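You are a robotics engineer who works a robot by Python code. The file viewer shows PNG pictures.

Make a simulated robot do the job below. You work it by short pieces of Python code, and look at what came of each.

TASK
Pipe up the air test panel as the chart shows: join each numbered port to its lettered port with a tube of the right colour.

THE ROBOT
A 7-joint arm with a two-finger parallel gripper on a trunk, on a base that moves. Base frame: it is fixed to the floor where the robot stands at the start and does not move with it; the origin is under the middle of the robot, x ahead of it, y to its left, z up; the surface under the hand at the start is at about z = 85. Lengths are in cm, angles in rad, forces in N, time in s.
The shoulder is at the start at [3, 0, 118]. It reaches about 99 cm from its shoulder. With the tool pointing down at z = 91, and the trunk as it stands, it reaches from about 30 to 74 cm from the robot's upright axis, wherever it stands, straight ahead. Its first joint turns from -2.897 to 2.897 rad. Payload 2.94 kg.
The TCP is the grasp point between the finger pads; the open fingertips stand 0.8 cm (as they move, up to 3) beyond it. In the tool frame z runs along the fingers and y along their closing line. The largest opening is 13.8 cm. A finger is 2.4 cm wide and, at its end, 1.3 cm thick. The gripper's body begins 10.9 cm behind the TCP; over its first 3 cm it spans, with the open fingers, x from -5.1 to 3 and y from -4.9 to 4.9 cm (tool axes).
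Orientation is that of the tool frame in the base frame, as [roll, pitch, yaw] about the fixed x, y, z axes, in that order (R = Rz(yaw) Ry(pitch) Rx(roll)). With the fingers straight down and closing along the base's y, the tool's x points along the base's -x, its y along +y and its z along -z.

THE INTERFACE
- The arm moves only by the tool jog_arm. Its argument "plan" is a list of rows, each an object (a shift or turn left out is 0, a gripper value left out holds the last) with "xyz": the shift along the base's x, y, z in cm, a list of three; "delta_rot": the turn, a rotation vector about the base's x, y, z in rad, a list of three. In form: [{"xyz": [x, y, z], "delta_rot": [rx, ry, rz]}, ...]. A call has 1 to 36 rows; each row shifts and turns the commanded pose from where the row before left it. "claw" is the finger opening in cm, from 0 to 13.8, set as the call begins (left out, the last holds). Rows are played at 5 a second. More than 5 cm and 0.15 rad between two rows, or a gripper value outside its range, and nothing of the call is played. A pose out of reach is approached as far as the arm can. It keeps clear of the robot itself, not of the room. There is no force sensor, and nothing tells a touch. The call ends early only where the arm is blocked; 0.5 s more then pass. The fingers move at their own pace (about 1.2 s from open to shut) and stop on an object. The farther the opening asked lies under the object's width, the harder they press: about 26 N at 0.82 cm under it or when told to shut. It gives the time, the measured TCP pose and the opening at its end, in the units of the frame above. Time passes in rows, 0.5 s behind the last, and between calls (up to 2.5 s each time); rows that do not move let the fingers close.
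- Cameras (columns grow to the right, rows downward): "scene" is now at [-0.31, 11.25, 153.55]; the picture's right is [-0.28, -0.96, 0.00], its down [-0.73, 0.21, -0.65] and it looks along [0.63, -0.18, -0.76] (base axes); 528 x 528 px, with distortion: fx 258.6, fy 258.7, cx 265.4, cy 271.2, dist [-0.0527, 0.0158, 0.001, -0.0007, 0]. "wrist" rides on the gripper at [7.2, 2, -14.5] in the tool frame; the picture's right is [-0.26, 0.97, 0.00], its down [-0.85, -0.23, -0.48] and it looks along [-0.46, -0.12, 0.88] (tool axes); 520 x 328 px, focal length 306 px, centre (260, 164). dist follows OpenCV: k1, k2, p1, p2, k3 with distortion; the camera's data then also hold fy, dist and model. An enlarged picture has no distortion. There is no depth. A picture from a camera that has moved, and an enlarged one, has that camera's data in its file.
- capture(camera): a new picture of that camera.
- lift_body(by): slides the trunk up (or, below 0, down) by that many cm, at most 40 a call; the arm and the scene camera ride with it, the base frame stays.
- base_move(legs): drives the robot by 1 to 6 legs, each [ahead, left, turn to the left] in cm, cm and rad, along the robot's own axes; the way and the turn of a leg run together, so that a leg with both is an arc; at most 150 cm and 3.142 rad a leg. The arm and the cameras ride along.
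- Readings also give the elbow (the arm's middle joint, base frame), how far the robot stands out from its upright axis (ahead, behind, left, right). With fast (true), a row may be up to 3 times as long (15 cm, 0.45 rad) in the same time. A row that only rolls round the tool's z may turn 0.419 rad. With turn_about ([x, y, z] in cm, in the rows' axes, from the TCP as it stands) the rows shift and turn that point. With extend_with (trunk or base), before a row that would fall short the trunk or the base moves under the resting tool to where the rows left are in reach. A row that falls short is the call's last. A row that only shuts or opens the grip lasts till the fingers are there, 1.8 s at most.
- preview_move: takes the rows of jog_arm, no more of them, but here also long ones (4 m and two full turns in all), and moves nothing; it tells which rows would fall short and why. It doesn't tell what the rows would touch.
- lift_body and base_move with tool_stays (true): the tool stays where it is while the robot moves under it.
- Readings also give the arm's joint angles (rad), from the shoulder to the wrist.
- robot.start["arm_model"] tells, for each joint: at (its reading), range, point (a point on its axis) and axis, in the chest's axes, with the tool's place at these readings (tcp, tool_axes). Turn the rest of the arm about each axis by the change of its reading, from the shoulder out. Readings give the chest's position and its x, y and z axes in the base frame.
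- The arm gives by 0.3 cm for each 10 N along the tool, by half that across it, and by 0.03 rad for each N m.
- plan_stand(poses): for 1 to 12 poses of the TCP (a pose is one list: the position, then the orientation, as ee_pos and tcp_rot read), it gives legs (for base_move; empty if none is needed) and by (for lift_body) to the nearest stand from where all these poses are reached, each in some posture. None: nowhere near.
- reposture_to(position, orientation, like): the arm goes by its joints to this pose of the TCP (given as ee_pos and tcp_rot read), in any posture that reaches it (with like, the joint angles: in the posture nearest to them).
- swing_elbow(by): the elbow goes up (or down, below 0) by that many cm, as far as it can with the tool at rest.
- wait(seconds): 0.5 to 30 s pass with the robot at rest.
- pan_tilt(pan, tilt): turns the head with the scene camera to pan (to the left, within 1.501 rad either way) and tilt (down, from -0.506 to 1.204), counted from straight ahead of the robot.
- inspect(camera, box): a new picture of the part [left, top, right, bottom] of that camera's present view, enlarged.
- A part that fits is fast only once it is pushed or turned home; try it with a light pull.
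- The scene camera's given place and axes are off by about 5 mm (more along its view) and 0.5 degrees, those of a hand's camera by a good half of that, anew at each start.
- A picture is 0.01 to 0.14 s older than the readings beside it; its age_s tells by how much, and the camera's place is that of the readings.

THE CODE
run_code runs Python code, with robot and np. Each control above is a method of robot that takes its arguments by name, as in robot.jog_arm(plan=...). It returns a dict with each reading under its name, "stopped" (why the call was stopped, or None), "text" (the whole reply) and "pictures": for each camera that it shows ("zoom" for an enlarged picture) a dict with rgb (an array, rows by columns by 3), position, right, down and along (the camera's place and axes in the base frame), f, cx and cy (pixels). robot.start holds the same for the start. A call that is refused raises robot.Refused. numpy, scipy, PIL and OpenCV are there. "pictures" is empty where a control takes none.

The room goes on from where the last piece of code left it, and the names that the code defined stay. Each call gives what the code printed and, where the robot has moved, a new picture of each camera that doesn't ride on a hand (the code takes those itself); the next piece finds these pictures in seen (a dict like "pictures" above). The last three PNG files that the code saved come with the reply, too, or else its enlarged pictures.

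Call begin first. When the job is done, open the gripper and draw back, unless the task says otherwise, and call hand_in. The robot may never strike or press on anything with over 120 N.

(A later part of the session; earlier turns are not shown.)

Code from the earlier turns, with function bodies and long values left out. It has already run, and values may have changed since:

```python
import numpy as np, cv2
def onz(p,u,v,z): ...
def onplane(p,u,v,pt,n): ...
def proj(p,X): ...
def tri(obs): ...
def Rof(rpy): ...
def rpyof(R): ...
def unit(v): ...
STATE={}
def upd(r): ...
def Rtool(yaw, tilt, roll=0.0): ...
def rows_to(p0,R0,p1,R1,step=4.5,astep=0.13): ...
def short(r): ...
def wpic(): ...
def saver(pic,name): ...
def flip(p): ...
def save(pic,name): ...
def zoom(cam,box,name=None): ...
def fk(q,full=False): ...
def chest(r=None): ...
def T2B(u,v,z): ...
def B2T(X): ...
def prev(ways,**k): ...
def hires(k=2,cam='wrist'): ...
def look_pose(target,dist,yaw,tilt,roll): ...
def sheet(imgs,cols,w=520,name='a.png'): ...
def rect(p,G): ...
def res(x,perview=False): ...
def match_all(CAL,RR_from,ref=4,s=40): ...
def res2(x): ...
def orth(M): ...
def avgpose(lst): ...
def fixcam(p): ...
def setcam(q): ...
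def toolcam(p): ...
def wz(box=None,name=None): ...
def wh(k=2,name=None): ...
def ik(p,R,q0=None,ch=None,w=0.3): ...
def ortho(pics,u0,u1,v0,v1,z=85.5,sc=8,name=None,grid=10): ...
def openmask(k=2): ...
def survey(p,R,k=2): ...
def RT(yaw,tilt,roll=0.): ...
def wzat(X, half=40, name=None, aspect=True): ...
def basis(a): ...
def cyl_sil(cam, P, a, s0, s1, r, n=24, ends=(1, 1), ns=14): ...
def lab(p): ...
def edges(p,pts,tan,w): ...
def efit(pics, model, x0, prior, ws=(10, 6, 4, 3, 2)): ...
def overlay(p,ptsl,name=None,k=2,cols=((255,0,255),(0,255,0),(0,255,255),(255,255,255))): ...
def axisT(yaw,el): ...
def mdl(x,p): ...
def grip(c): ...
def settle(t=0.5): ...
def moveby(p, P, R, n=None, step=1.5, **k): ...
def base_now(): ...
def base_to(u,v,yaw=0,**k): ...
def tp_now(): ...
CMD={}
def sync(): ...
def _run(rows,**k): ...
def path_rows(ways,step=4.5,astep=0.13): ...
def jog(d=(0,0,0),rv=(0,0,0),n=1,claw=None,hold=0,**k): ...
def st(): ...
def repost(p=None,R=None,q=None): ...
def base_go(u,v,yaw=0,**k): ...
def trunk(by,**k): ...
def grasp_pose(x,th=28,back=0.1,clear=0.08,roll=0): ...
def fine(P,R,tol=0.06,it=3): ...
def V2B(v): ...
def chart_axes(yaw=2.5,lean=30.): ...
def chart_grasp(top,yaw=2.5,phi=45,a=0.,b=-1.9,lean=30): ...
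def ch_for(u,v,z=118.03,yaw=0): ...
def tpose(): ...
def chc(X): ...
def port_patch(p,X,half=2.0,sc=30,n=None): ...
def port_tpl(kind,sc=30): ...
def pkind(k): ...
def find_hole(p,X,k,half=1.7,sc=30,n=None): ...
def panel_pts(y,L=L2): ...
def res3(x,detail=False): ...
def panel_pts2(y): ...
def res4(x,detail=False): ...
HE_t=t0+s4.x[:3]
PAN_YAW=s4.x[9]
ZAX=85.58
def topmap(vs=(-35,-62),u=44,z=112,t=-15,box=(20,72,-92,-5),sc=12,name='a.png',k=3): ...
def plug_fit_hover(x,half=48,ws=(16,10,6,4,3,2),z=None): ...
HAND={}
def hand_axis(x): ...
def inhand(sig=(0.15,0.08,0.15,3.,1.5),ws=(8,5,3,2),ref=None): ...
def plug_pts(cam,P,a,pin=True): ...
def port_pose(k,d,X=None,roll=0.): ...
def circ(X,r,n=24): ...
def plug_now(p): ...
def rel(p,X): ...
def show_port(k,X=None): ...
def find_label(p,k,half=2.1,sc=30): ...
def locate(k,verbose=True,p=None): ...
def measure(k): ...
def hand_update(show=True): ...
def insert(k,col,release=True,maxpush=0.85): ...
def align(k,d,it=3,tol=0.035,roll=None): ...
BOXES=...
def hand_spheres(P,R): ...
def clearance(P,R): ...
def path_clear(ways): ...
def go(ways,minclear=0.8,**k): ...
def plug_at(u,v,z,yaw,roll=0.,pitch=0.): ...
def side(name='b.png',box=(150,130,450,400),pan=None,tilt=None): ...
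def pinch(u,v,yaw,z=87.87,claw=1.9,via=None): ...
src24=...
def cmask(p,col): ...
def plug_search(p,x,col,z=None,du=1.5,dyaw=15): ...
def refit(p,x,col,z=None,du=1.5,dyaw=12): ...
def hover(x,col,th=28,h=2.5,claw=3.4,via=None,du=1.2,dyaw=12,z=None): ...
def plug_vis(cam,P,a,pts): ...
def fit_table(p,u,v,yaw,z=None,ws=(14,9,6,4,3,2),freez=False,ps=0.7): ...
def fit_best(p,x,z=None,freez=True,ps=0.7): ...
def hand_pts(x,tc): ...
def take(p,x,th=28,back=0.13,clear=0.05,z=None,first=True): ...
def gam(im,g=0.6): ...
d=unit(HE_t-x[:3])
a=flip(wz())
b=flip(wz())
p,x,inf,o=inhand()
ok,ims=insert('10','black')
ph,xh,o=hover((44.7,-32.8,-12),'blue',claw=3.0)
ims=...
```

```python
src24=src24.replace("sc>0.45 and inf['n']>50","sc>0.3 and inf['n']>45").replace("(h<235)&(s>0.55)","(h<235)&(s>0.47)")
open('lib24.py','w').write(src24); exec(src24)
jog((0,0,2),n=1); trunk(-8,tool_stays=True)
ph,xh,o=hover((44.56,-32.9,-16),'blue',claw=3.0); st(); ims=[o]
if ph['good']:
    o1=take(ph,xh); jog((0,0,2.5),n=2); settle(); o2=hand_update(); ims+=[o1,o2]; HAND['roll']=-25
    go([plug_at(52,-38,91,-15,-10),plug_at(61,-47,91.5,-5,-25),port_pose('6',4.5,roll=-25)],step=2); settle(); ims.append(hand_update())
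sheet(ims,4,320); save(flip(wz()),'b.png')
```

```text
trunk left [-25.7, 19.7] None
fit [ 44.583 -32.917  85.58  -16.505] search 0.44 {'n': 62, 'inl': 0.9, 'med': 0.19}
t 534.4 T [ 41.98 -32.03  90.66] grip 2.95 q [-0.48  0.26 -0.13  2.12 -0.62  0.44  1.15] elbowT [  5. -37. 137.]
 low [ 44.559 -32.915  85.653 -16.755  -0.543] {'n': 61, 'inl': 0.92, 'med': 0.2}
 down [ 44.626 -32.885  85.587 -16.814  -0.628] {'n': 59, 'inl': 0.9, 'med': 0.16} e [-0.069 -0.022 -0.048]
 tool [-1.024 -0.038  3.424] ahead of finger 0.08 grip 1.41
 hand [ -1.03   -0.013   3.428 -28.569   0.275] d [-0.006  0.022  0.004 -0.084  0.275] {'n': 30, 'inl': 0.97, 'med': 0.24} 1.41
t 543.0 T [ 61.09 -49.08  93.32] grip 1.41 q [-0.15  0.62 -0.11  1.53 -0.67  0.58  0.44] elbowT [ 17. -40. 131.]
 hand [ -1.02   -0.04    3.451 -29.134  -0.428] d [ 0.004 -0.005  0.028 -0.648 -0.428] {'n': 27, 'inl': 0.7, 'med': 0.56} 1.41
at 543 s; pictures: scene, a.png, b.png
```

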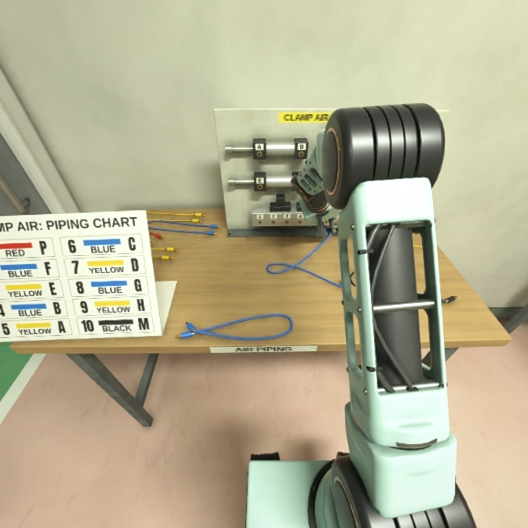

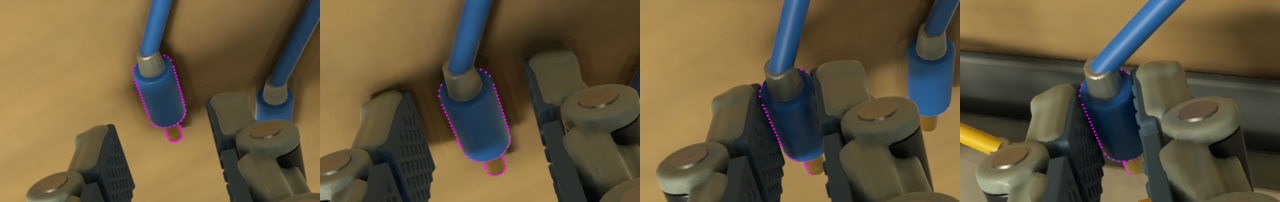

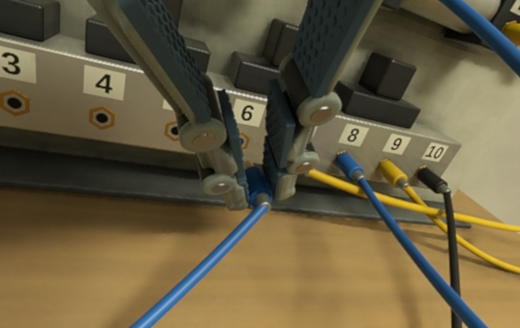

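```python
ok,ims=insert('6','blue'); sheet(ims,2,400,'b.png')
if ok:
    go([(T2B(50,-40,108),RT(0,15))],quiet=True)
    ms=topmap(vs=(-45,),u=36,z=110,t=-12,box=(20,72,-72,-10),sc=12)
```

```text
aligned 6 it 2 feat 5 [-0.015 -0.008  0.021] [-1.986  0.035  0.031 -0.327 -0.31 ]
 in -0.75 [-0.966 -0.068 -0.082 -0.25  -0.456]
 push 0.4 [-0.327 -0.161 -0.246 -0.492 -1.013]
 push 0.55 [-0.289 -0.162 -0.245 -0.489 -1.056]
 push 0.7 [ 0.138 -0.139 -0.215 -0.364 -0.721]
 pull [ 0.136 -0.098 -0.133  0.24   0.112]
RESULT 6 True
at 560 s; pictures: scene, b.png, a.png
```

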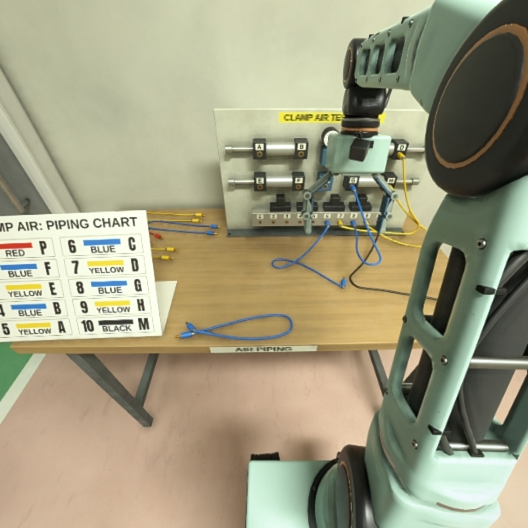

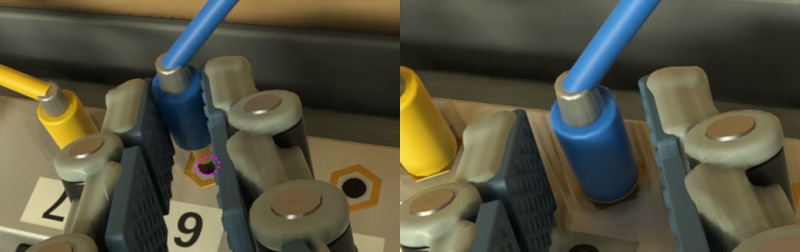

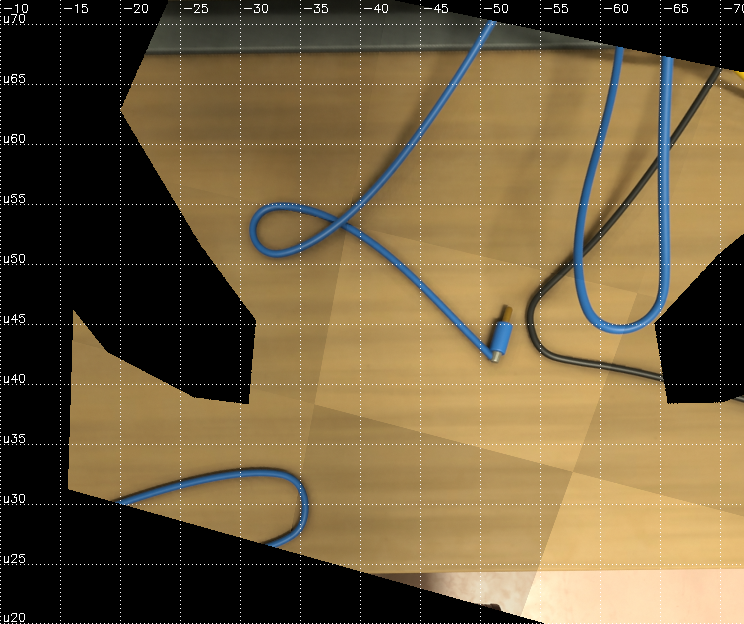

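```python
o=pinch(47.2,-45.7,50); st(); save(dict(rgb=o),'b.png')
jog((0,0,-1.3),n=2); grip(0); settle(); st()
if 0.35<STATE['grip']<0.7:
    go([(T2B(47,-45,88.6),None),(T2B(45,-36,88.6),RT(65,0))],step=1,quiet=True); go([(T2B(45,-36,88.2),None)],quiet=True)
grip(1.9); jog((0,0,8),n=3)
ms=topmap(vs=(-42,),u=36,z=110,t=-12,box=(20,72,-72,-10),sc=12)
```

```text
t 566.2 T [ 47.33 -45.83  89.3 ] grip 1.86 q [ 0.24  0.6   0.26  1.53 -0.17  1.03 -0.82] elbowT [ 16. -47. 132.]
t 568.4 T [ 47.38 -45.64  88.1 ] grip 0.51 q [ 0.23  0.62  0.26  1.54 -0.18  1.01 -0.81] elbowT [ 16. -47. 131.]
at 576 s; pictures: scene, b.png, a.png
```

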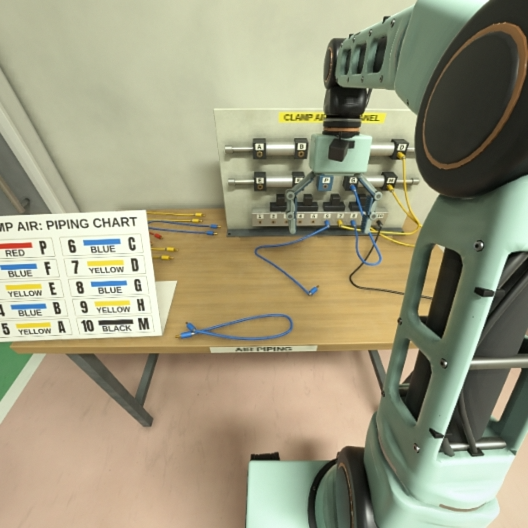

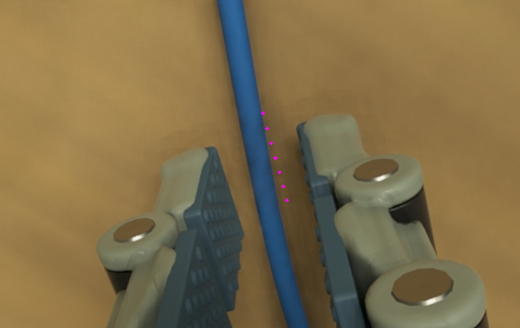

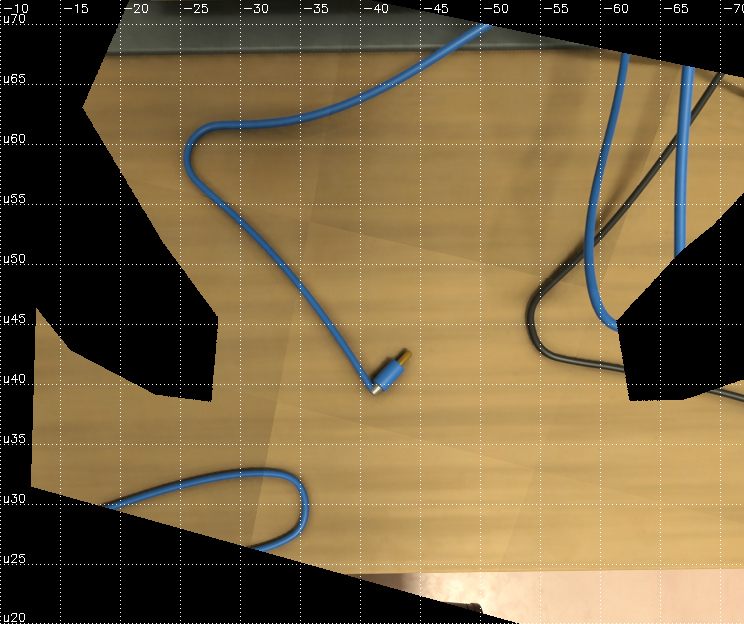

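```python
ph,xh,o=hover((41.9,-43.1,-41),'blue',claw=2.5); st(); ims=[o]
if ph['good']:
    o1=take(ph,xh,back=0.1); jog((0,0,2.5),n=2); settle(); o2=hand_update(); ims+=[o1,o2]
sheet(ims,3,400)
```

```text
fit [ 41.548 -43.255  85.58  -43.199] search 0.56 {'n': 61, 'inl': 0.93, 'med': 0.18}
t 579.7 T [ 39.99 -41.4   90.7 ] grip 2.53 q [-0.21  0.24  0.04  2.14 -0.77  0.6   1.57] elbowT [  5. -40. 138.]
 low [ 41.52  -43.182  85.656 -43.275  -0.731] {'n': 59, 'inl': 0.92, 'med': 0.34}
 down [ 41.315 -42.942  85.785 -44.887  -0.644] {'n': 45, 'inl': 0.82, 'med': 0.48} e [-0.191  0.352 -0.019]
 down [ 41.566 -43.233  85.575 -42.104  -0.   ] {'n': 5, 'inl': 0.6, 'med': 0.28} e [ 0.004 -0.322 -0.187]
Traceback (most recent call last):
  File "code95", line 4, in <module>
    o1=take(ph,xh,back=0.1); jog((0,0,2.5),n=2); settle(); o2=hand_update(); ims+=[o1,o2]
RuntimeError: doubtful fit
at 585 s; pictures: scene, a.png
```

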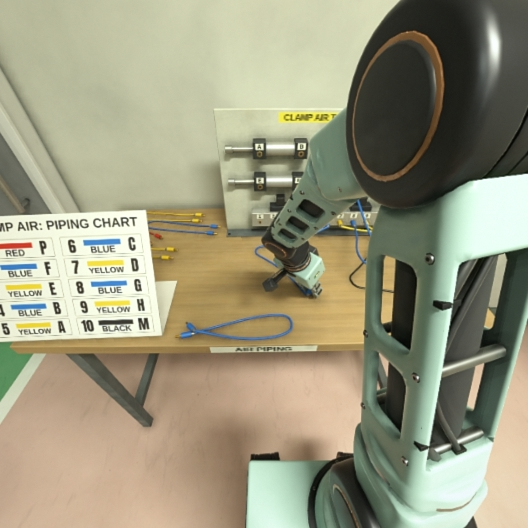

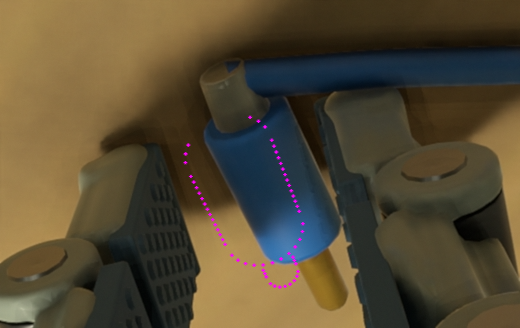

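```python
jog((0,0,4),n=3)
ms=topmap(vs=(-42,),u=36,z=104,t=-12,box=(30,62,-56,-24),sc=16,k=2)
```

```text
at 588 s; pictures: scene, a.png
```

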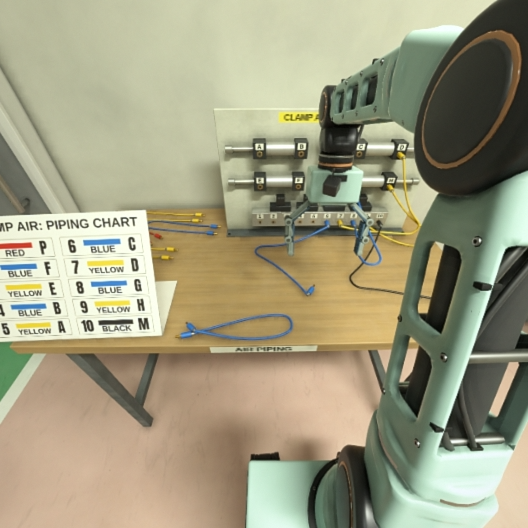

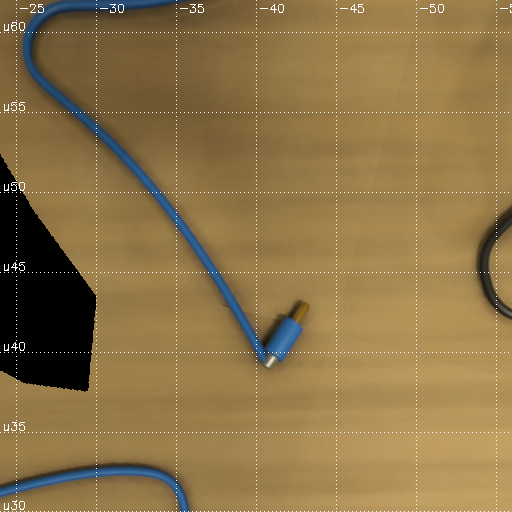

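```python
o=pinch(44.5,-37.6,31); save(dict(rgb=o),'b.png')
jog((0,0,-1.3),n=2); grip(0); settle(); st()
if 0.35<STATE['grip']<0.7:
    go([(T2B(44,-38,94),None),(T2B(43,-44,94.5),RT(65,0))],step=1,quiet=True); settle(1.5); save(wz(),'c.png')
    go([(T2B(44,-42,91.5),None),(T2B(46,-38,88.3),None)],step=0.6,quiet=True)
grip(1.9); jog((0,0,8),n=3)
ms=topmap(vs=(-42,),u=36,z=104,t=-12,box=(30,62,-56,-24),sc=16,k=2)
```

```text
t 597.3 T [ 44.45 -37.5   87.91] grip 0.43 q [ 0.12  0.55  0.29  1.67 -0.18  0.94 -0.31] elbowT [ 15. -44. 133.]
at 610 s; pictures: scene, b.png, c.png, a.png
```

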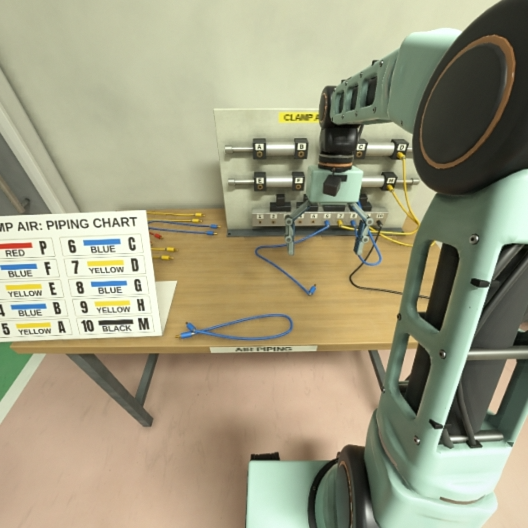

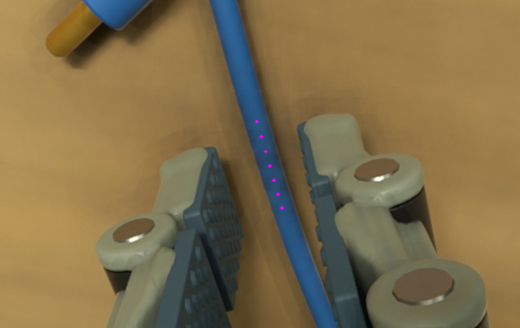

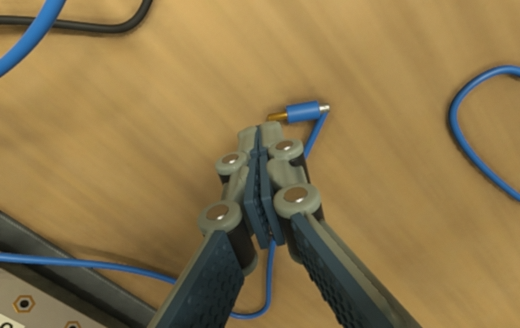

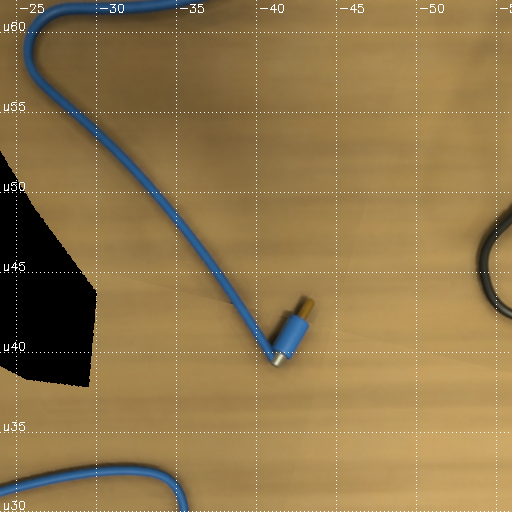

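```python
o=pinch(44.6,-37.6,34)
jog((0,0,-1.48),n=3); settle(); print(B2T(tpose()[0])); grip(0.2); settle(); st()
jog((0,0,1.5),n=3); settle(); st(); wz([180,70,340,200],'b.png')
```

```text
[ 44.574 -37.573  87.794]
t 617.0 T [ 44.54 -37.59  87.73] grip 0.47 q [ 0.13  0.56  0.31  1.66 -0.2   0.95 -0.35] elbowT [ 15. -44. 133.]
t 618.6 T [ 44.52 -37.57  89.07] grip 0.72 q [ 0.13  0.54  0.31  1.65 -0.19  0.98 -0.36] elbowT [ 14. -44. 133.]
at 619 s; pictures: scene, b.png
```

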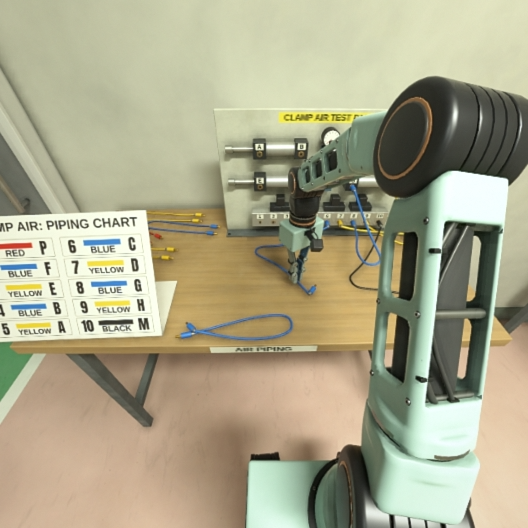

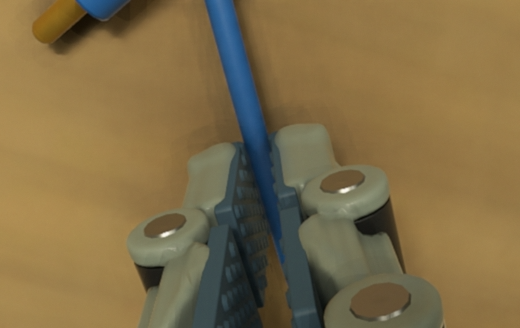

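```python
jog((0,0,3),n=5); settle(); st(); a=wz([150,40,370,200]); s=zoom('scene',[240,220,350,330]); sheet([a['rgb'],s['rgb'][100:428]],2,500)
```

```text
t 621.1 T [ 44.51 -37.55  91.96] grip 0.45 q [ 0.14  0.5   0.32  1.62 -0.17  1.05 -0.37] elbowT [ 13. -44. 134.]
at 621 s; pictures: scene, a.png
```

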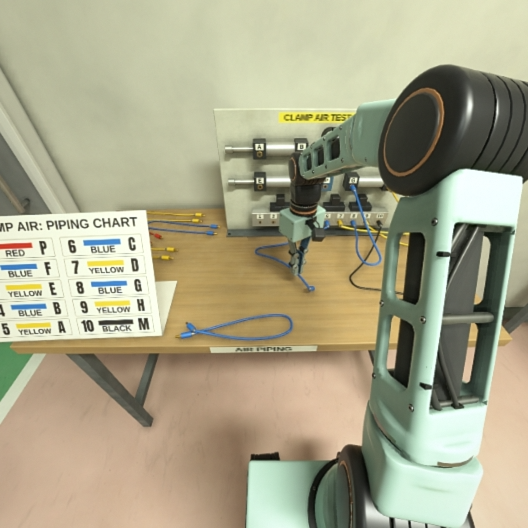

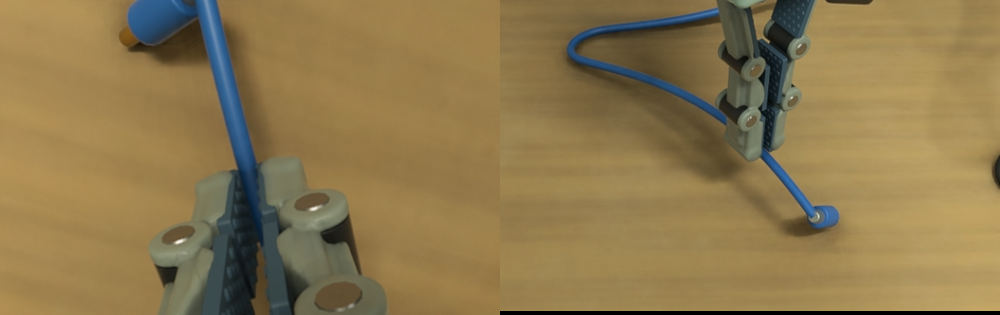

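```python
go([(T2B(44.5,-37.6,94),None),(T2B(42,-43,94),RT(60,0))],step=0.8); settle(1.5); s=zoom('scene',[240,220,350,330])
go([(T2B(42,-43,92.8),None),(T2B(43.2,-41,91.5),None),(T2B(45,-38,88.3),None)],step=0.5)
grip(1.9); jog((0,0,8),n=3); save(s,'b.png')
ms=topmap(vs=(-42,),u=36,z=104,t=-12,box=(30,62,-56,-24),sc=16,k=2)
```

```text
t 623.8 T [ 42.19 -43.05  94.04] grip 0.45 q [ 0.32  0.42  0.4   1.69 -0.18  1.06 -0.92] elbowT [ 10. -47. 135.]
t 629.5 T [ 45.11 -38.23  88.34] grip 0.45 q [ 0.19  0.57  0.38  1.64 -0.24  0.98 -0.78] elbowT [ 15. -46. 132.]
at 634 s; pictures: scene, b.png, a.png
```

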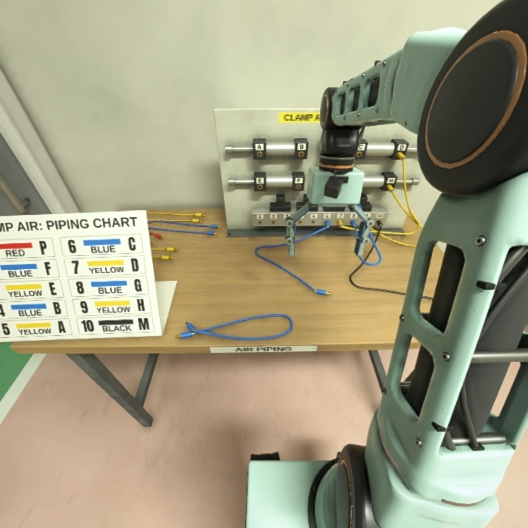

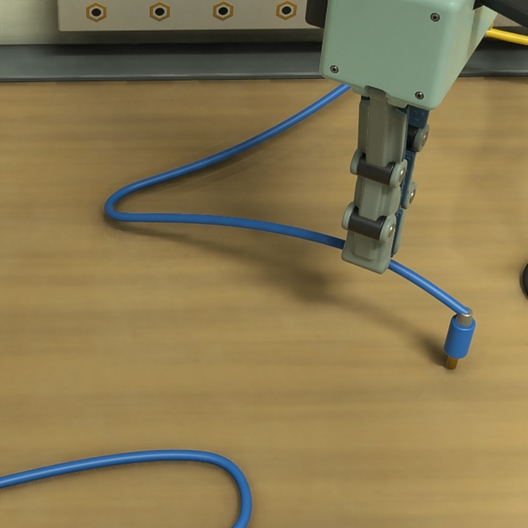

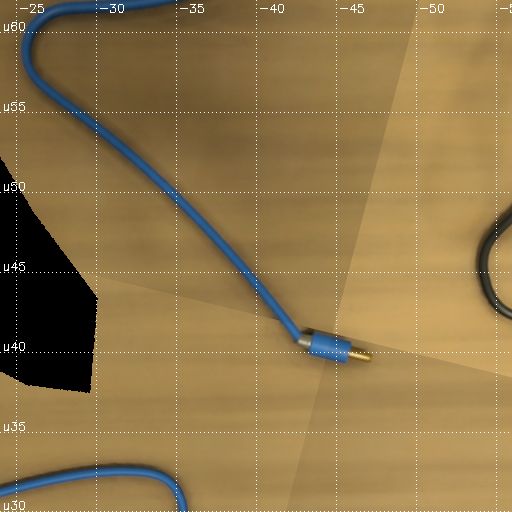

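```python
ph,xh,o=hover((40.0,-45.8,-102),'blue'); st(); ims=[o]
if ph['good']:
    o1=take(ph,xh); jog((0,0,2.5),n=2); settle(); o2=hand_update(); ims+=[o1,o2]
    go([plug_at(38,-50,100,-70),plug_at(44,-57,112,-30)],step=2.5)
    trunk(12,tool_stays=True)
    go([plug_at(55,-58,116,-5),port_pose('C',4.5)],step=2.5); settle(); ims.append(hand_update())
sheet(ims,4,320); save(flip(wz()),'b.png')
```

```text
fit [  39.874  -45.827   85.58  -104.598] search 0.53 {'n': 64, 'inl': 0.94, 'med': 0.33}
t 638.9 T [ 40.54 -43.51  90.65] grip 3.42 q [-0.29  0.54 -0.08  1.68 -0.44  1.18  2.21] elbowT [ 13. -36. 133.]
 low [  39.901  -45.711   85.637 -104.736   -0.637] {'n': 62, 'inl': 0.97, 'med': 0.31}
 down [  39.911  -45.765   85.555 -104.708   -0.68 ] {'n': 59, 'inl': 0.98, 'med': 0.3} e [ 0.072 -0.106 -0.078]
 tool [-1.138  0.083  3.518] ahead of finger 0.23 grip 1.42
 hand [ -1.135  -0.039   3.514 -28.44   -0.485] d [ 0.003 -0.004 -0.004  0.097 -0.485] {'n': 27, 'inl': 0.85, 'med': 0.49} 1.42
t 647.2 T [ 41.99 -55.72 114.37] grip 1.42 q [-0.04 -0.01 -0.21  1.72 -0.2   0.97  0.42] elbowT [ -4. -43. 140.]
trunk left [-37.7, 7.7] None
t 652.2 T [ 61.02 -56.25 116.74] grip 1.42 q [ 0.21  0.55 -0.06  1.22  0.21  0.9  -0.37] elbowT [ 15. -47. 144.]
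 hand [ -1.108  -0.071   3.553 -28.909  -1.31 ] d [ 0.03  -0.036  0.035 -0.372 -1.31 ] {'n': 25, 'inl': 0.84, 'med': 0.43} 1.42
at 653 s; pictures: scene, a.png, b.png
```

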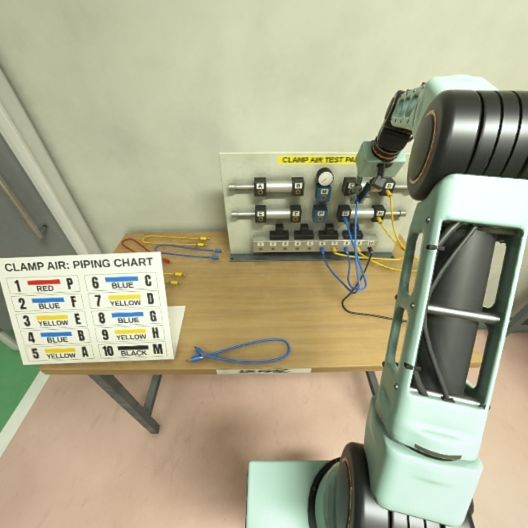

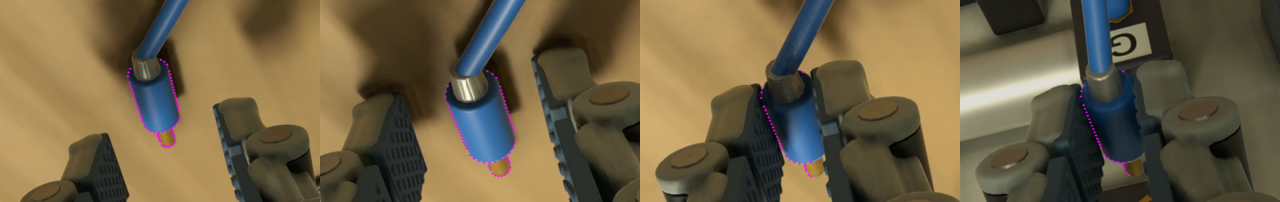

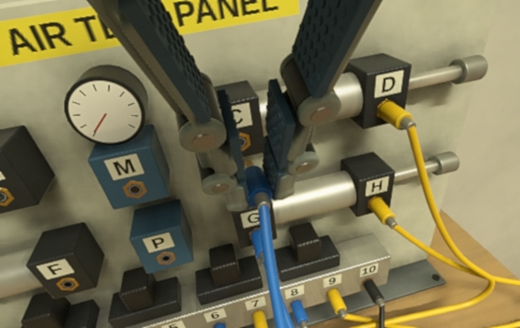

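```python
src26=r'''
def hand_update(keep=False):
    p,x,inf,o=inhand(ref=HAND['x0'],sig=(0.08,0.03,0.08,1.2,0.3)); print(' hand',x,'d',x-HAND['x0'],inf,STATE['grip'])
    if not keep or np.abs((x-HAND['x'])[[0,2]]).max()>0.1 or abs(x[3]-HAND['x'][3])>2.5: HAND['x']=x; print('  (adopted)') if keep else None
    return o
'''
open('lib26.py','w').write(src26); exec(src26)
HAND['x']=np.array([-1.13,-0.035,3.51,-28.5,-0.1])
ok,ims=insert('C','blue'); sheet(ims,2,400,'b.png')
if ok:
    go([(T2B(46,-45,120),RT(0,15))],quiet=True)
    base_go(-6,-22)
    ms=[survey(T2B(*a),RT(0,t),k=2) for a,t in [((38,-30,120),-12),((58,-6,122),-3),((60,12,122),0)]]
    ortho(ms,20,90,-66,38,z=85.5,sc=10,name='a.png',grid=5)
```

```text
aligned C it 4 feat 10 [ 0.026 -0.044  0.033] [-1.952  0.019  0.116  0.368  0.368]
 in -0.75 [-0.947  0.01  -0.042  0.312  0.007]
 push 0.4 [ 0.019 -0.039 -0.012  0.332 -0.109]
 pull [ 0.021 -0.039 -0.006  0.317  0.644]
RESULT C True
base [ -6.43 -21.85  -0.71] None tcp [ 50.17  -24.598 120.19 ]
Traceback (most recent call last):
  File "code102", line 14, in <module>
    ms=[survey(T2B(*a),RT(0,t),k=2) for a,t in [((38,-30,120),-12),((58,-6,122),-3),((60,12,122),0)]]
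        ~~~~~~^^^^^^^^^^^^^^^^^^^^^
RuntimeError: preview: would fall short: row 7 (row 7: joint 6 at its end (1 is at the shoulder); short by 2.0 cm and 0.0 rad; the last pose is in reach with the trunk moved by 5.0 cm; with extend_with the robot looks for a place from which the rows are in reach)
at 673 s; pictures: scene, b.png
```

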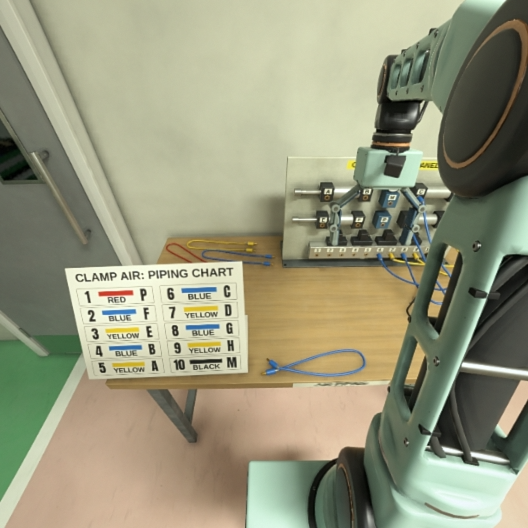

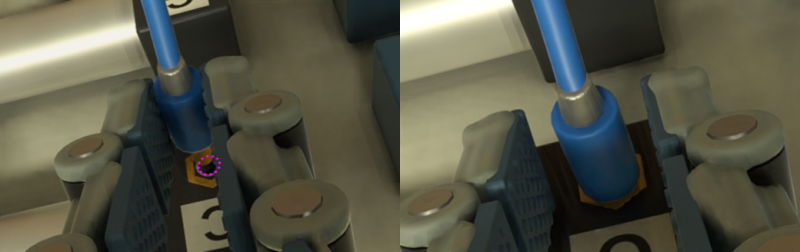

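```python
m0=wh(2); m0['mask']=openmask(2)
trunk(6)
ms=[m0]+[survey(T2B(*a),RT(0,t),k=2) for a,t in [((56,-6,121),2),((54,10,122),5)]]
ortho(ms,20,90,-66,38,z=85.5,sc=10,name='a.png',grid=5)
```

```text
trunk left [-43.4, 1.9] None
at 679 s; pictures: scene, a.png
```

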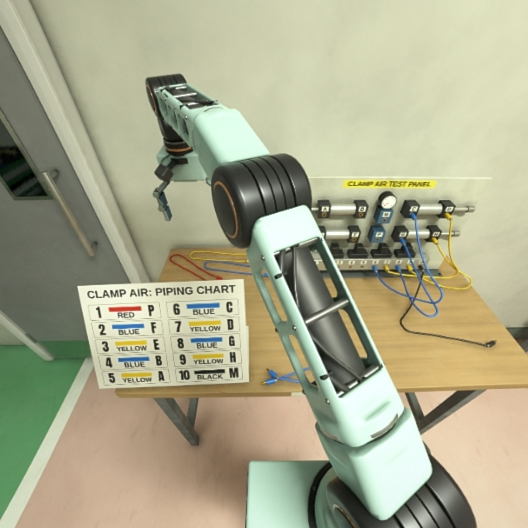

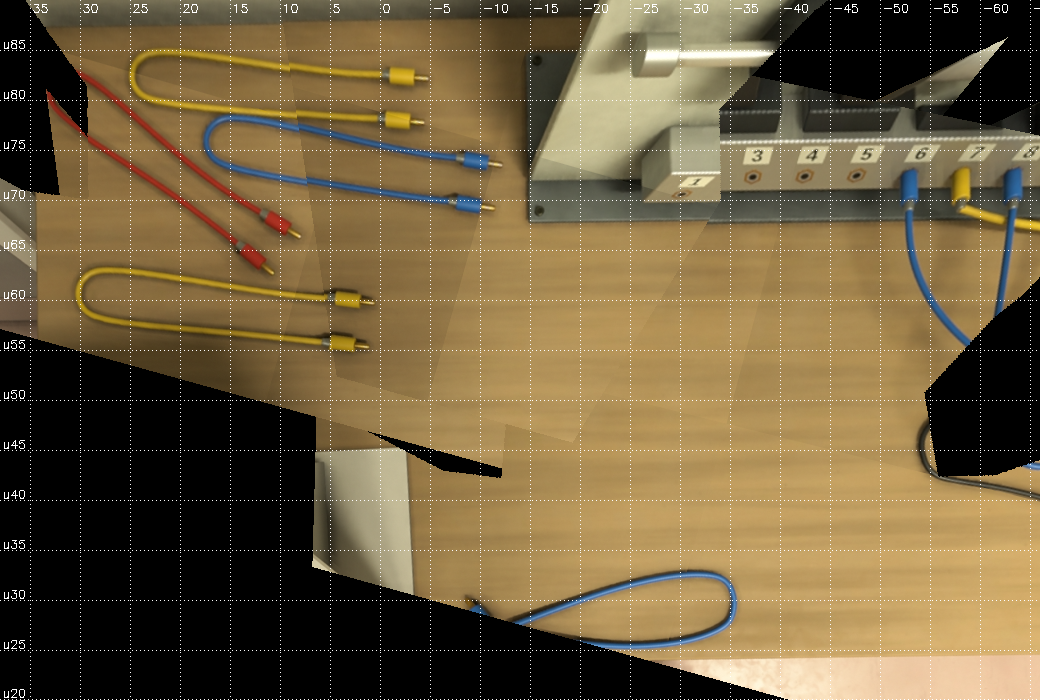

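```python
src27=r'''
def link_clear(q=None,ch=None):
    q=STATE['q'] if q is None else q; c,Rc=ch or chest(); p,Rt,P=fk(q,True); P=c+P@np.array(Rc).T; out=(1e9,)
    for a,b,r in ((P[1],P[3],6.5),(P[3],P[4],6.0),(P[4],P[5],5.5)):
        for s in np.linspace(0,1,9):
            t=B2T(a+(b-a)*s)
            for n,bx in BOXES.items():
                d=np.linalg.norm([max(bx[j][0]-t[j],0,t[j]-bx[j][1]) for j in range(3)])-r
                if d<out[0]: out=(round(float(d),1),n)
    return out
def st():
    r=STATE['r']; print('t',r['time_s'],'T',np.round(B2T(STATE['pos']),2),'grip',r['grip_width'],'q',np.round(STATE['q'],2),'elbowT',np.round(B2T(r['elbow']),0),'links',link_clear())
'''
open('lib27.py','w').write(src27); exec(src27)
go([(T2B(54,2,122),RT(-30,10))],claw=3.4)
base_go(0,-10,tool_stays=True)
repost(T2B(60,4,112),RT(-93,28))
P,R=grasp_pose(np.array([60,2,ZAX,-93]));q,e=ik(P,R);print(q,e,link_clear(q),clearance(P,R))
```

```text
t 681.1 T [ 53.79   2.01 122.29] grip 3.35 q [-0.53  0.63 -0.13  1.03 -0.06  1.39  0.96] elbowT [ 18. -10. 148.] links (22.2, 'chart')
base [  0.37 -10.14  -0.65] None tcp [ 54.077   2.028 122.22 ]
t 687.3 T [ 59.94   3.83 112.06] grip 3.35 q [-0.47  0.82 -0.06  1.06 -0.39  1.5   2.11] elbowT [ 29.   3. 143.] links (12.5, 'chart')
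[-0.468  1.177 -0.038  1.094 -0.43   1.152  2.297] 0.0001254037741322566 (4.2, 'chart') (6.7, 'table', 0)
at 687 s; pictures: scene
```

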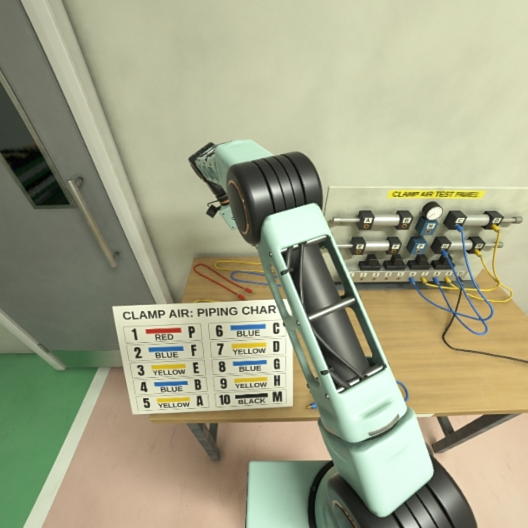

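```python
go([(P+[0,0,9],R)])
assert link_clear()[0]>5
ph,xh,o=hover((60.05,2.0,-93),'yellow'); st(); ims=[o]
if ph['good'] and link_clear()[0]>3.5:
    o1=take(ph,xh); jog((0,0,2.5),n=2); settle(); o2=hand_update(); ims+=[o1,o2]; st()
sheet(ims,3,400)
```

```text
t 689.2 T [60.19  4.86 97.25] grip 3.35 q [-0.48  1.02 -0.05  1.13 -0.4   1.26  2.24] elbowT [ 32.   5. 138.] links (10.2, 'chart')
fit [ 59.656   2.026  85.58  -97.375] search 0.44 {'n': 64, 'inl': 0.83, 'med': 0.29}
t 691.2 T [60.2   4.53 90.6 ] grip 3.35 q [-0.48  1.13 -0.07  1.11 -0.4   1.18  2.27] elbowT [ 34.   6. 133.] links (5.8, 'chart')
 low [ 59.719   2.002  85.629 -97.25   -0.034] {'n': 62, 'inl': 0.84, 'med': 0.15}
 down [ 59.648   2.046  85.616 -97.251  -0.131] {'n': 60, 'inl': 0.87, 'med': 0.16} e [ 0.01   0.066 -0.039]
 tool [-1.013  0.002  3.415] ahead of finger 0.06 grip 1.4
 hand [ -1.044  -0.021   3.414 -28.066  -0.045] d [-0.031  0.014 -0.001  0.08  -0.045] {'n': 30, 'inl': 0.77, 'med': 0.25} 1.4
t 696.4 T [60.2   4.64 90.68] grip 1.4 q [-0.48  1.15 -0.08  1.06 -0.36  1.22  2.31] elbowT [ 34.   6. 133.] links (6.0, 'chart')
at 696 s; pictures: scene, a.png
```

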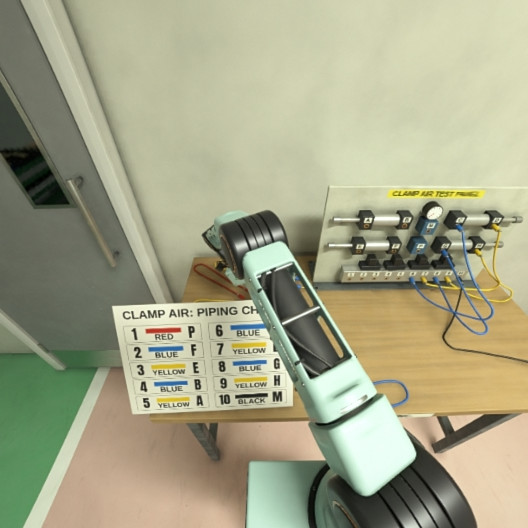

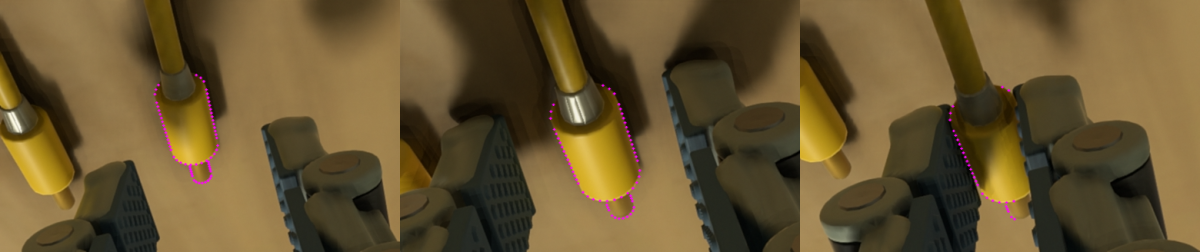

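```python
go([plug_at(59,-4,97,-90),plug_at(56,-28,96,-60)],step=2.5)
base_go(-7,-36,tool_stays=True); trunk(-14,tool_stays=True); st()
HAND['roll']=-15
go([plug_at(58,-42,93,-15,-10),port_pose('5',4.5,roll=-15)],step=2); settle(); o3=hand_update(keep=True)
ok,ims=insert('5','yellow'); sheet([o3]+ims,3,400,'b.png')
if ok:
    go([(T2B(50,-36,110),RT(0,15))],quiet=True)
    ms=topmap(vs=(-30,),u=38,z=112,t=-10,box=(20,72,-62,0),sc=12)
```

```text
t 699.9 T [ 54.87 -25.62  98.64] grip 1.4 q [-0.05  0.59 -0.18  1.96 -0.79  0.42  1.66] elbowT [ 26.  -9. 150.] links (9.0, 'chart')
base [ -6.93 -35.37  -0.25] None tcp [ 54.63  -25.432  98.58 ]
trunk left [-29.5, 15.9] None
t 709.6 T [ 54.71 -25.35  98.8 ] grip 1.4 q [-0.36  0.61  0.04  1.42 -0.57  1.11  1.69] elbowT [ 18. -27. 135.] links (8.8, 'chart')
t 712.5 T [ 61.1  -44.85  93.26] grip 1.4 q [ 0.21  0.6   0.21  1.65 -0.71  0.48  0.42] elbowT [ 19. -40. 135.] links (14.2, 'panel')
 hand [ -1.038  -0.028   3.43  -27.672  -0.196] d [-0.025  0.007  0.015  0.474 -0.196] {'n': 30, 'inl': 0.93, 'med': 0.34} 1.4
 aligned 5 it 2 feat 6 [-0.018 -0.038  0.058] [-2.024  0.005 -0.009  0.342 -0.228]
 in -0.75 [-0.921 -0.014 -0.055  0.257 -0.404]
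 push 0.4 [-0.06  -0.046 -0.089  0.126 -0.854]
 pull [-0.06  -0.025 -0.016  0.391  0.182]
RESULT 5 True
at 730 s; pictures: scene, b.png, a.png
```

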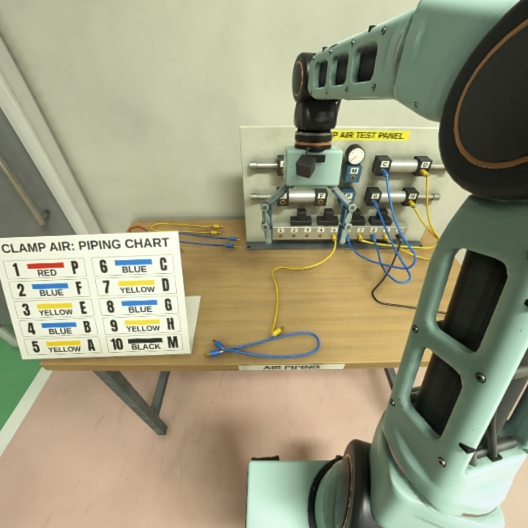

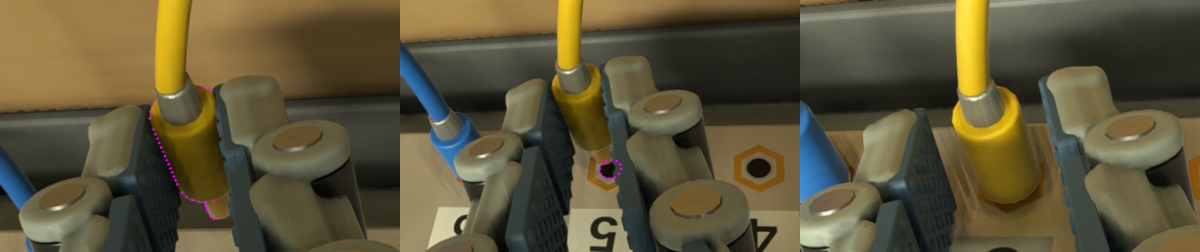

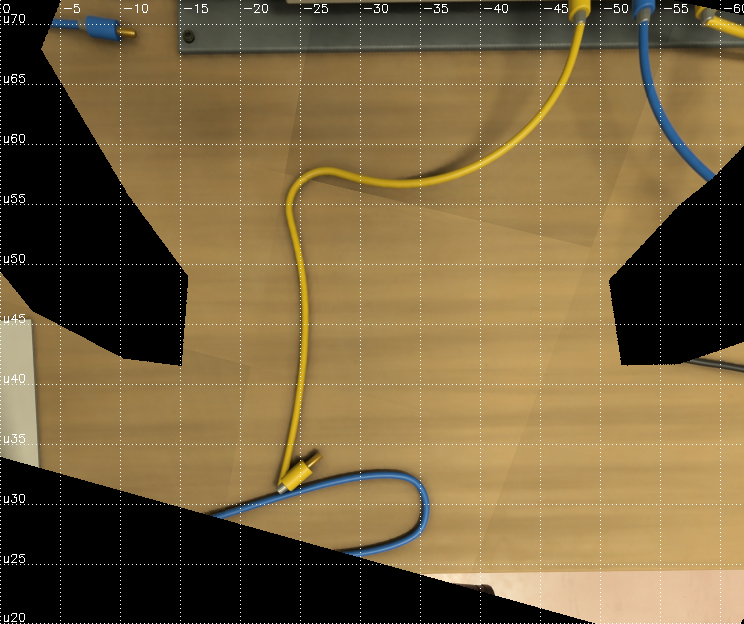

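```python
src28=r'''
def pinch_close():
    jog((0,0,-1.48),n=3); settle(); grip(0.2); settle(); g=STATE['grip']
    jog((0,0,1.5),n=3); settle(); print('pinch',g,STATE['grip'])
    if not 0.35<STATE['grip']<0.85: raise RuntimeError('pinch lost')
def relay(u,v,head,yaw,h=6.2,via=None):
    # lay the dangling plug: pinch ends at (u,v); plug points along head
    a=np.array([np.cos(np.radians(head)),np.sin(np.radians(head))]); c=B2T(CMD['p']); R=RT(yaw,0)
    q=lambda s,z: T2B(u+a[0]*s,v+a[1]*s,z)
    go([(T2B(c[0],c[1],88+h),None)],step=0.8,quiet=True); go((via or [])+[(q(5.5,88+h),R)],step=1.2,astep=0.08,quiet=True); settle(1.5)
    g=STATE['grip']
    go([(q(5.5,92.8),None),(q(3.3,91.5),None),(q(0,88.3),None)],step=0.5,quiet=True); print('laid, grip',g,STATE['grip'])
    grip(1.9); jog((0,0,8),n=3)
'''
open('lib28.py','w').write(src28); exec(src28)
o=pinch(38,-24.75,-8); save(dict(rgb=o),'b.png'); st()
pinch_close()
relay(32,-45,-100,80)
ms=topmap(vs=(-34,),u=34,z=110,t=-12,box=(20,72,-62,0),sc=12)
```

```text
t 734.8 T [ 37.97 -24.69  89.15] grip 1.88 q [ 0.14  0.43  0.48  1.99 -0.28  0.78  0.64] elbowT [ 14. -37. 139.] links (15.0, 'chart')
pinch 0.76 0.46
laid, grip 0.46 0.46
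at 757 s; pictures: scene, b.png, a.png
```

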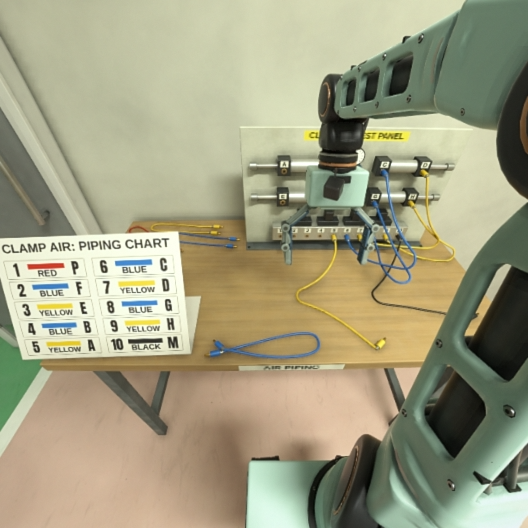

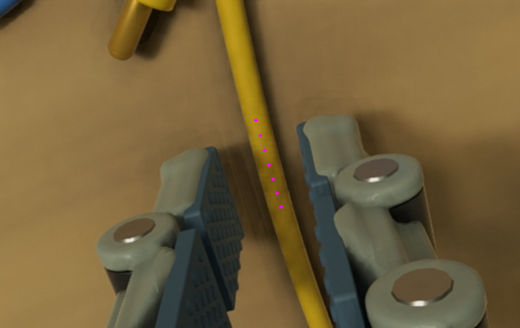

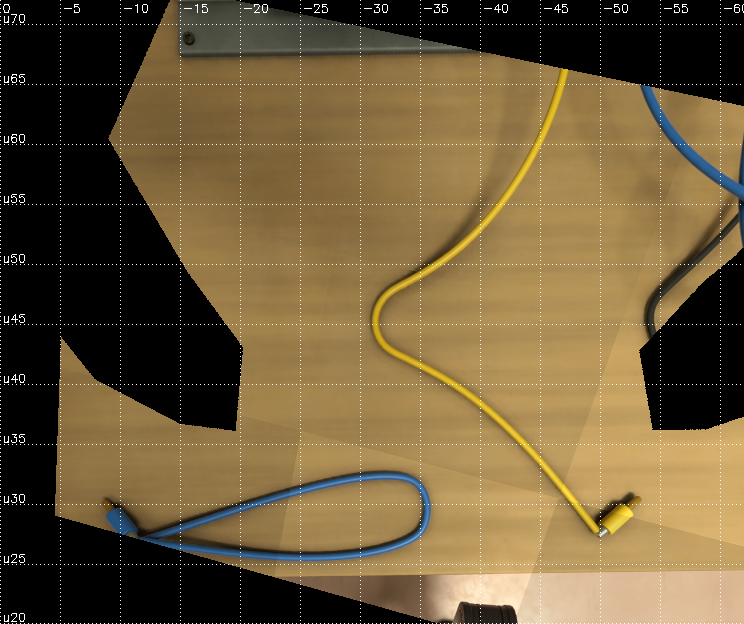

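```python
go([(T2B(44,-25,116),RT(-20,10))],claw=3.4,quiet=True)
trunk(14); base_go(2,-16)
P,R=grasp_pose(np.array([69.4,-10,ZAX,-97]));q,e=ik(P,R);print(q,e,link_clear(q),clearance(P,R))
go([(T2B(60,-10,118),RT(-80,25))]); repost(P+[0,0,14],R)
assert link_clear()[0]>5
ph,xh,o=hover((69.4,-10,-97),'blue'); st(); ims=[o]
if ph['good'] and link_clear()[0]>3.5:
    o1=take(ph,xh); jog((0,0,2.5),n=2); settle(); o2=hand_update(); ims+=[o1,o2]; st()
sheet(ims,3,400)
```

```text
trunk left [-43.5, 1.9] None
base [  1.67 -16.77   0.27] None tcp [ 52.239  -5.759 129.95 ]
[-0.324  1.463 -0.037  0.486 -0.407  1.426  2.119] 0.0001079301385419675 (2.8, 'chart') (6.1, 'panel', 0)
t 766.9 T [ 59.91  -9.86 117.85] grip 3.3 q [-0.07  0.58  0.39  1.34 -0.64  1.42  1.97] elbowT [ 27. -14. 150.] links (15.9, 'chart')
t 769.5 T [ 69.68  -7.37 102.18] grip 3.3 q [-0.33  1.22 -0.06  0.57 -0.39  1.57  2.05] elbowT [ 38.  -6. 130.] links (8.3, 'chart')
fit [ 69.177 -10.08   85.58  -99.511] search 0.53 {'n': 63, 'inl': 0.94, 'med': 0.26}
t 771.8 T [69.83 -7.53 90.41] grip 3.3 q [-0.33  1.42 -0.07  0.5  -0.37  1.45  2.09] elbowT [ 39.  -5. 123.] links (4.2, 'chart')
 low [ 69.16  -10.019  85.655 -99.462  -0.471] {'n': 60, 'inl': 0.88, 'med': 0.17}
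 down [ 69.155 -10.038  85.613 -99.473  -0.51 ] {'n': 60, 'inl': 0.92, 'med': 0.2} e [ 0.041 -0.005 -0.092]
 tool [-1.053  0.037  3.49 ] ahead of finger 0.14 grip 1.41
 hand [ -1.06   -0.029   3.467 -28.161   0.049] d [-0.007  0.006 -0.023  0.232  0.049] {'n': 20, 'inl': 0.75, 'med': 0.6} 1.41
t 777.0 T [69.5  -7.41 90.59] grip 1.41 q [-0.33  1.42 -0.07  0.49 -0.36  1.48  2.13] elbowT [ 39.  -5. 123.] links (4.1, 'chart')
at 777 s; pictures: scene, a.png
```

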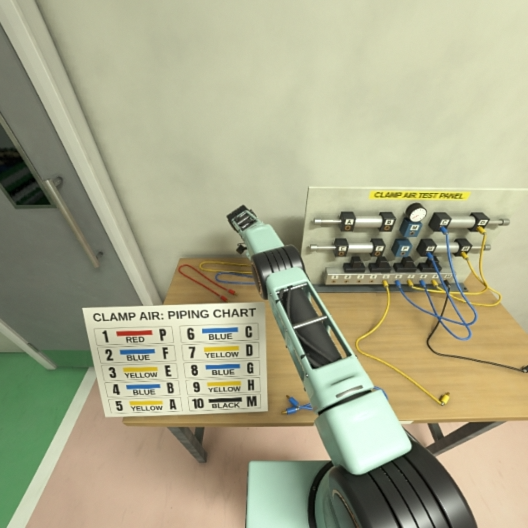

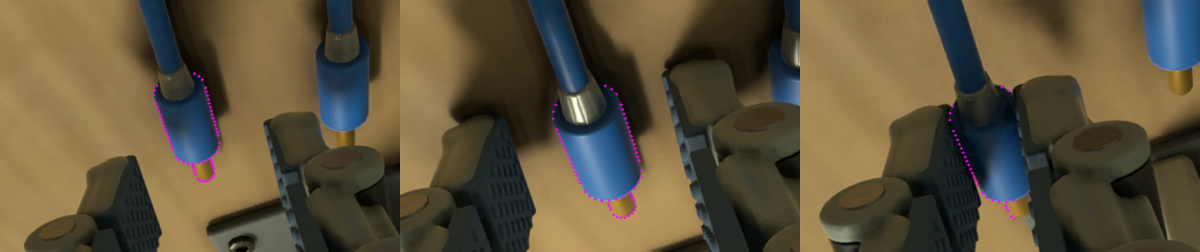

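```python
go([plug_at(64,-8,100,-95),plug_at(55,-12,116,-85),plug_at(48,-22,124,-70)],step=2.5); settle(1)
side('a.png',(120,170,420,470),pan=-0.05,tilt=0.8)
```

```text
t 781.6 T [ 47.01 -19.45 126.67] grip 1.41 q [-0.34  0.03 -0.1   1.83 -0.51  1.27  1.61] elbowT [ 10. -15. 157.] links (16.3, 'chart')
at 784 s; pictures: scene, a.png
```

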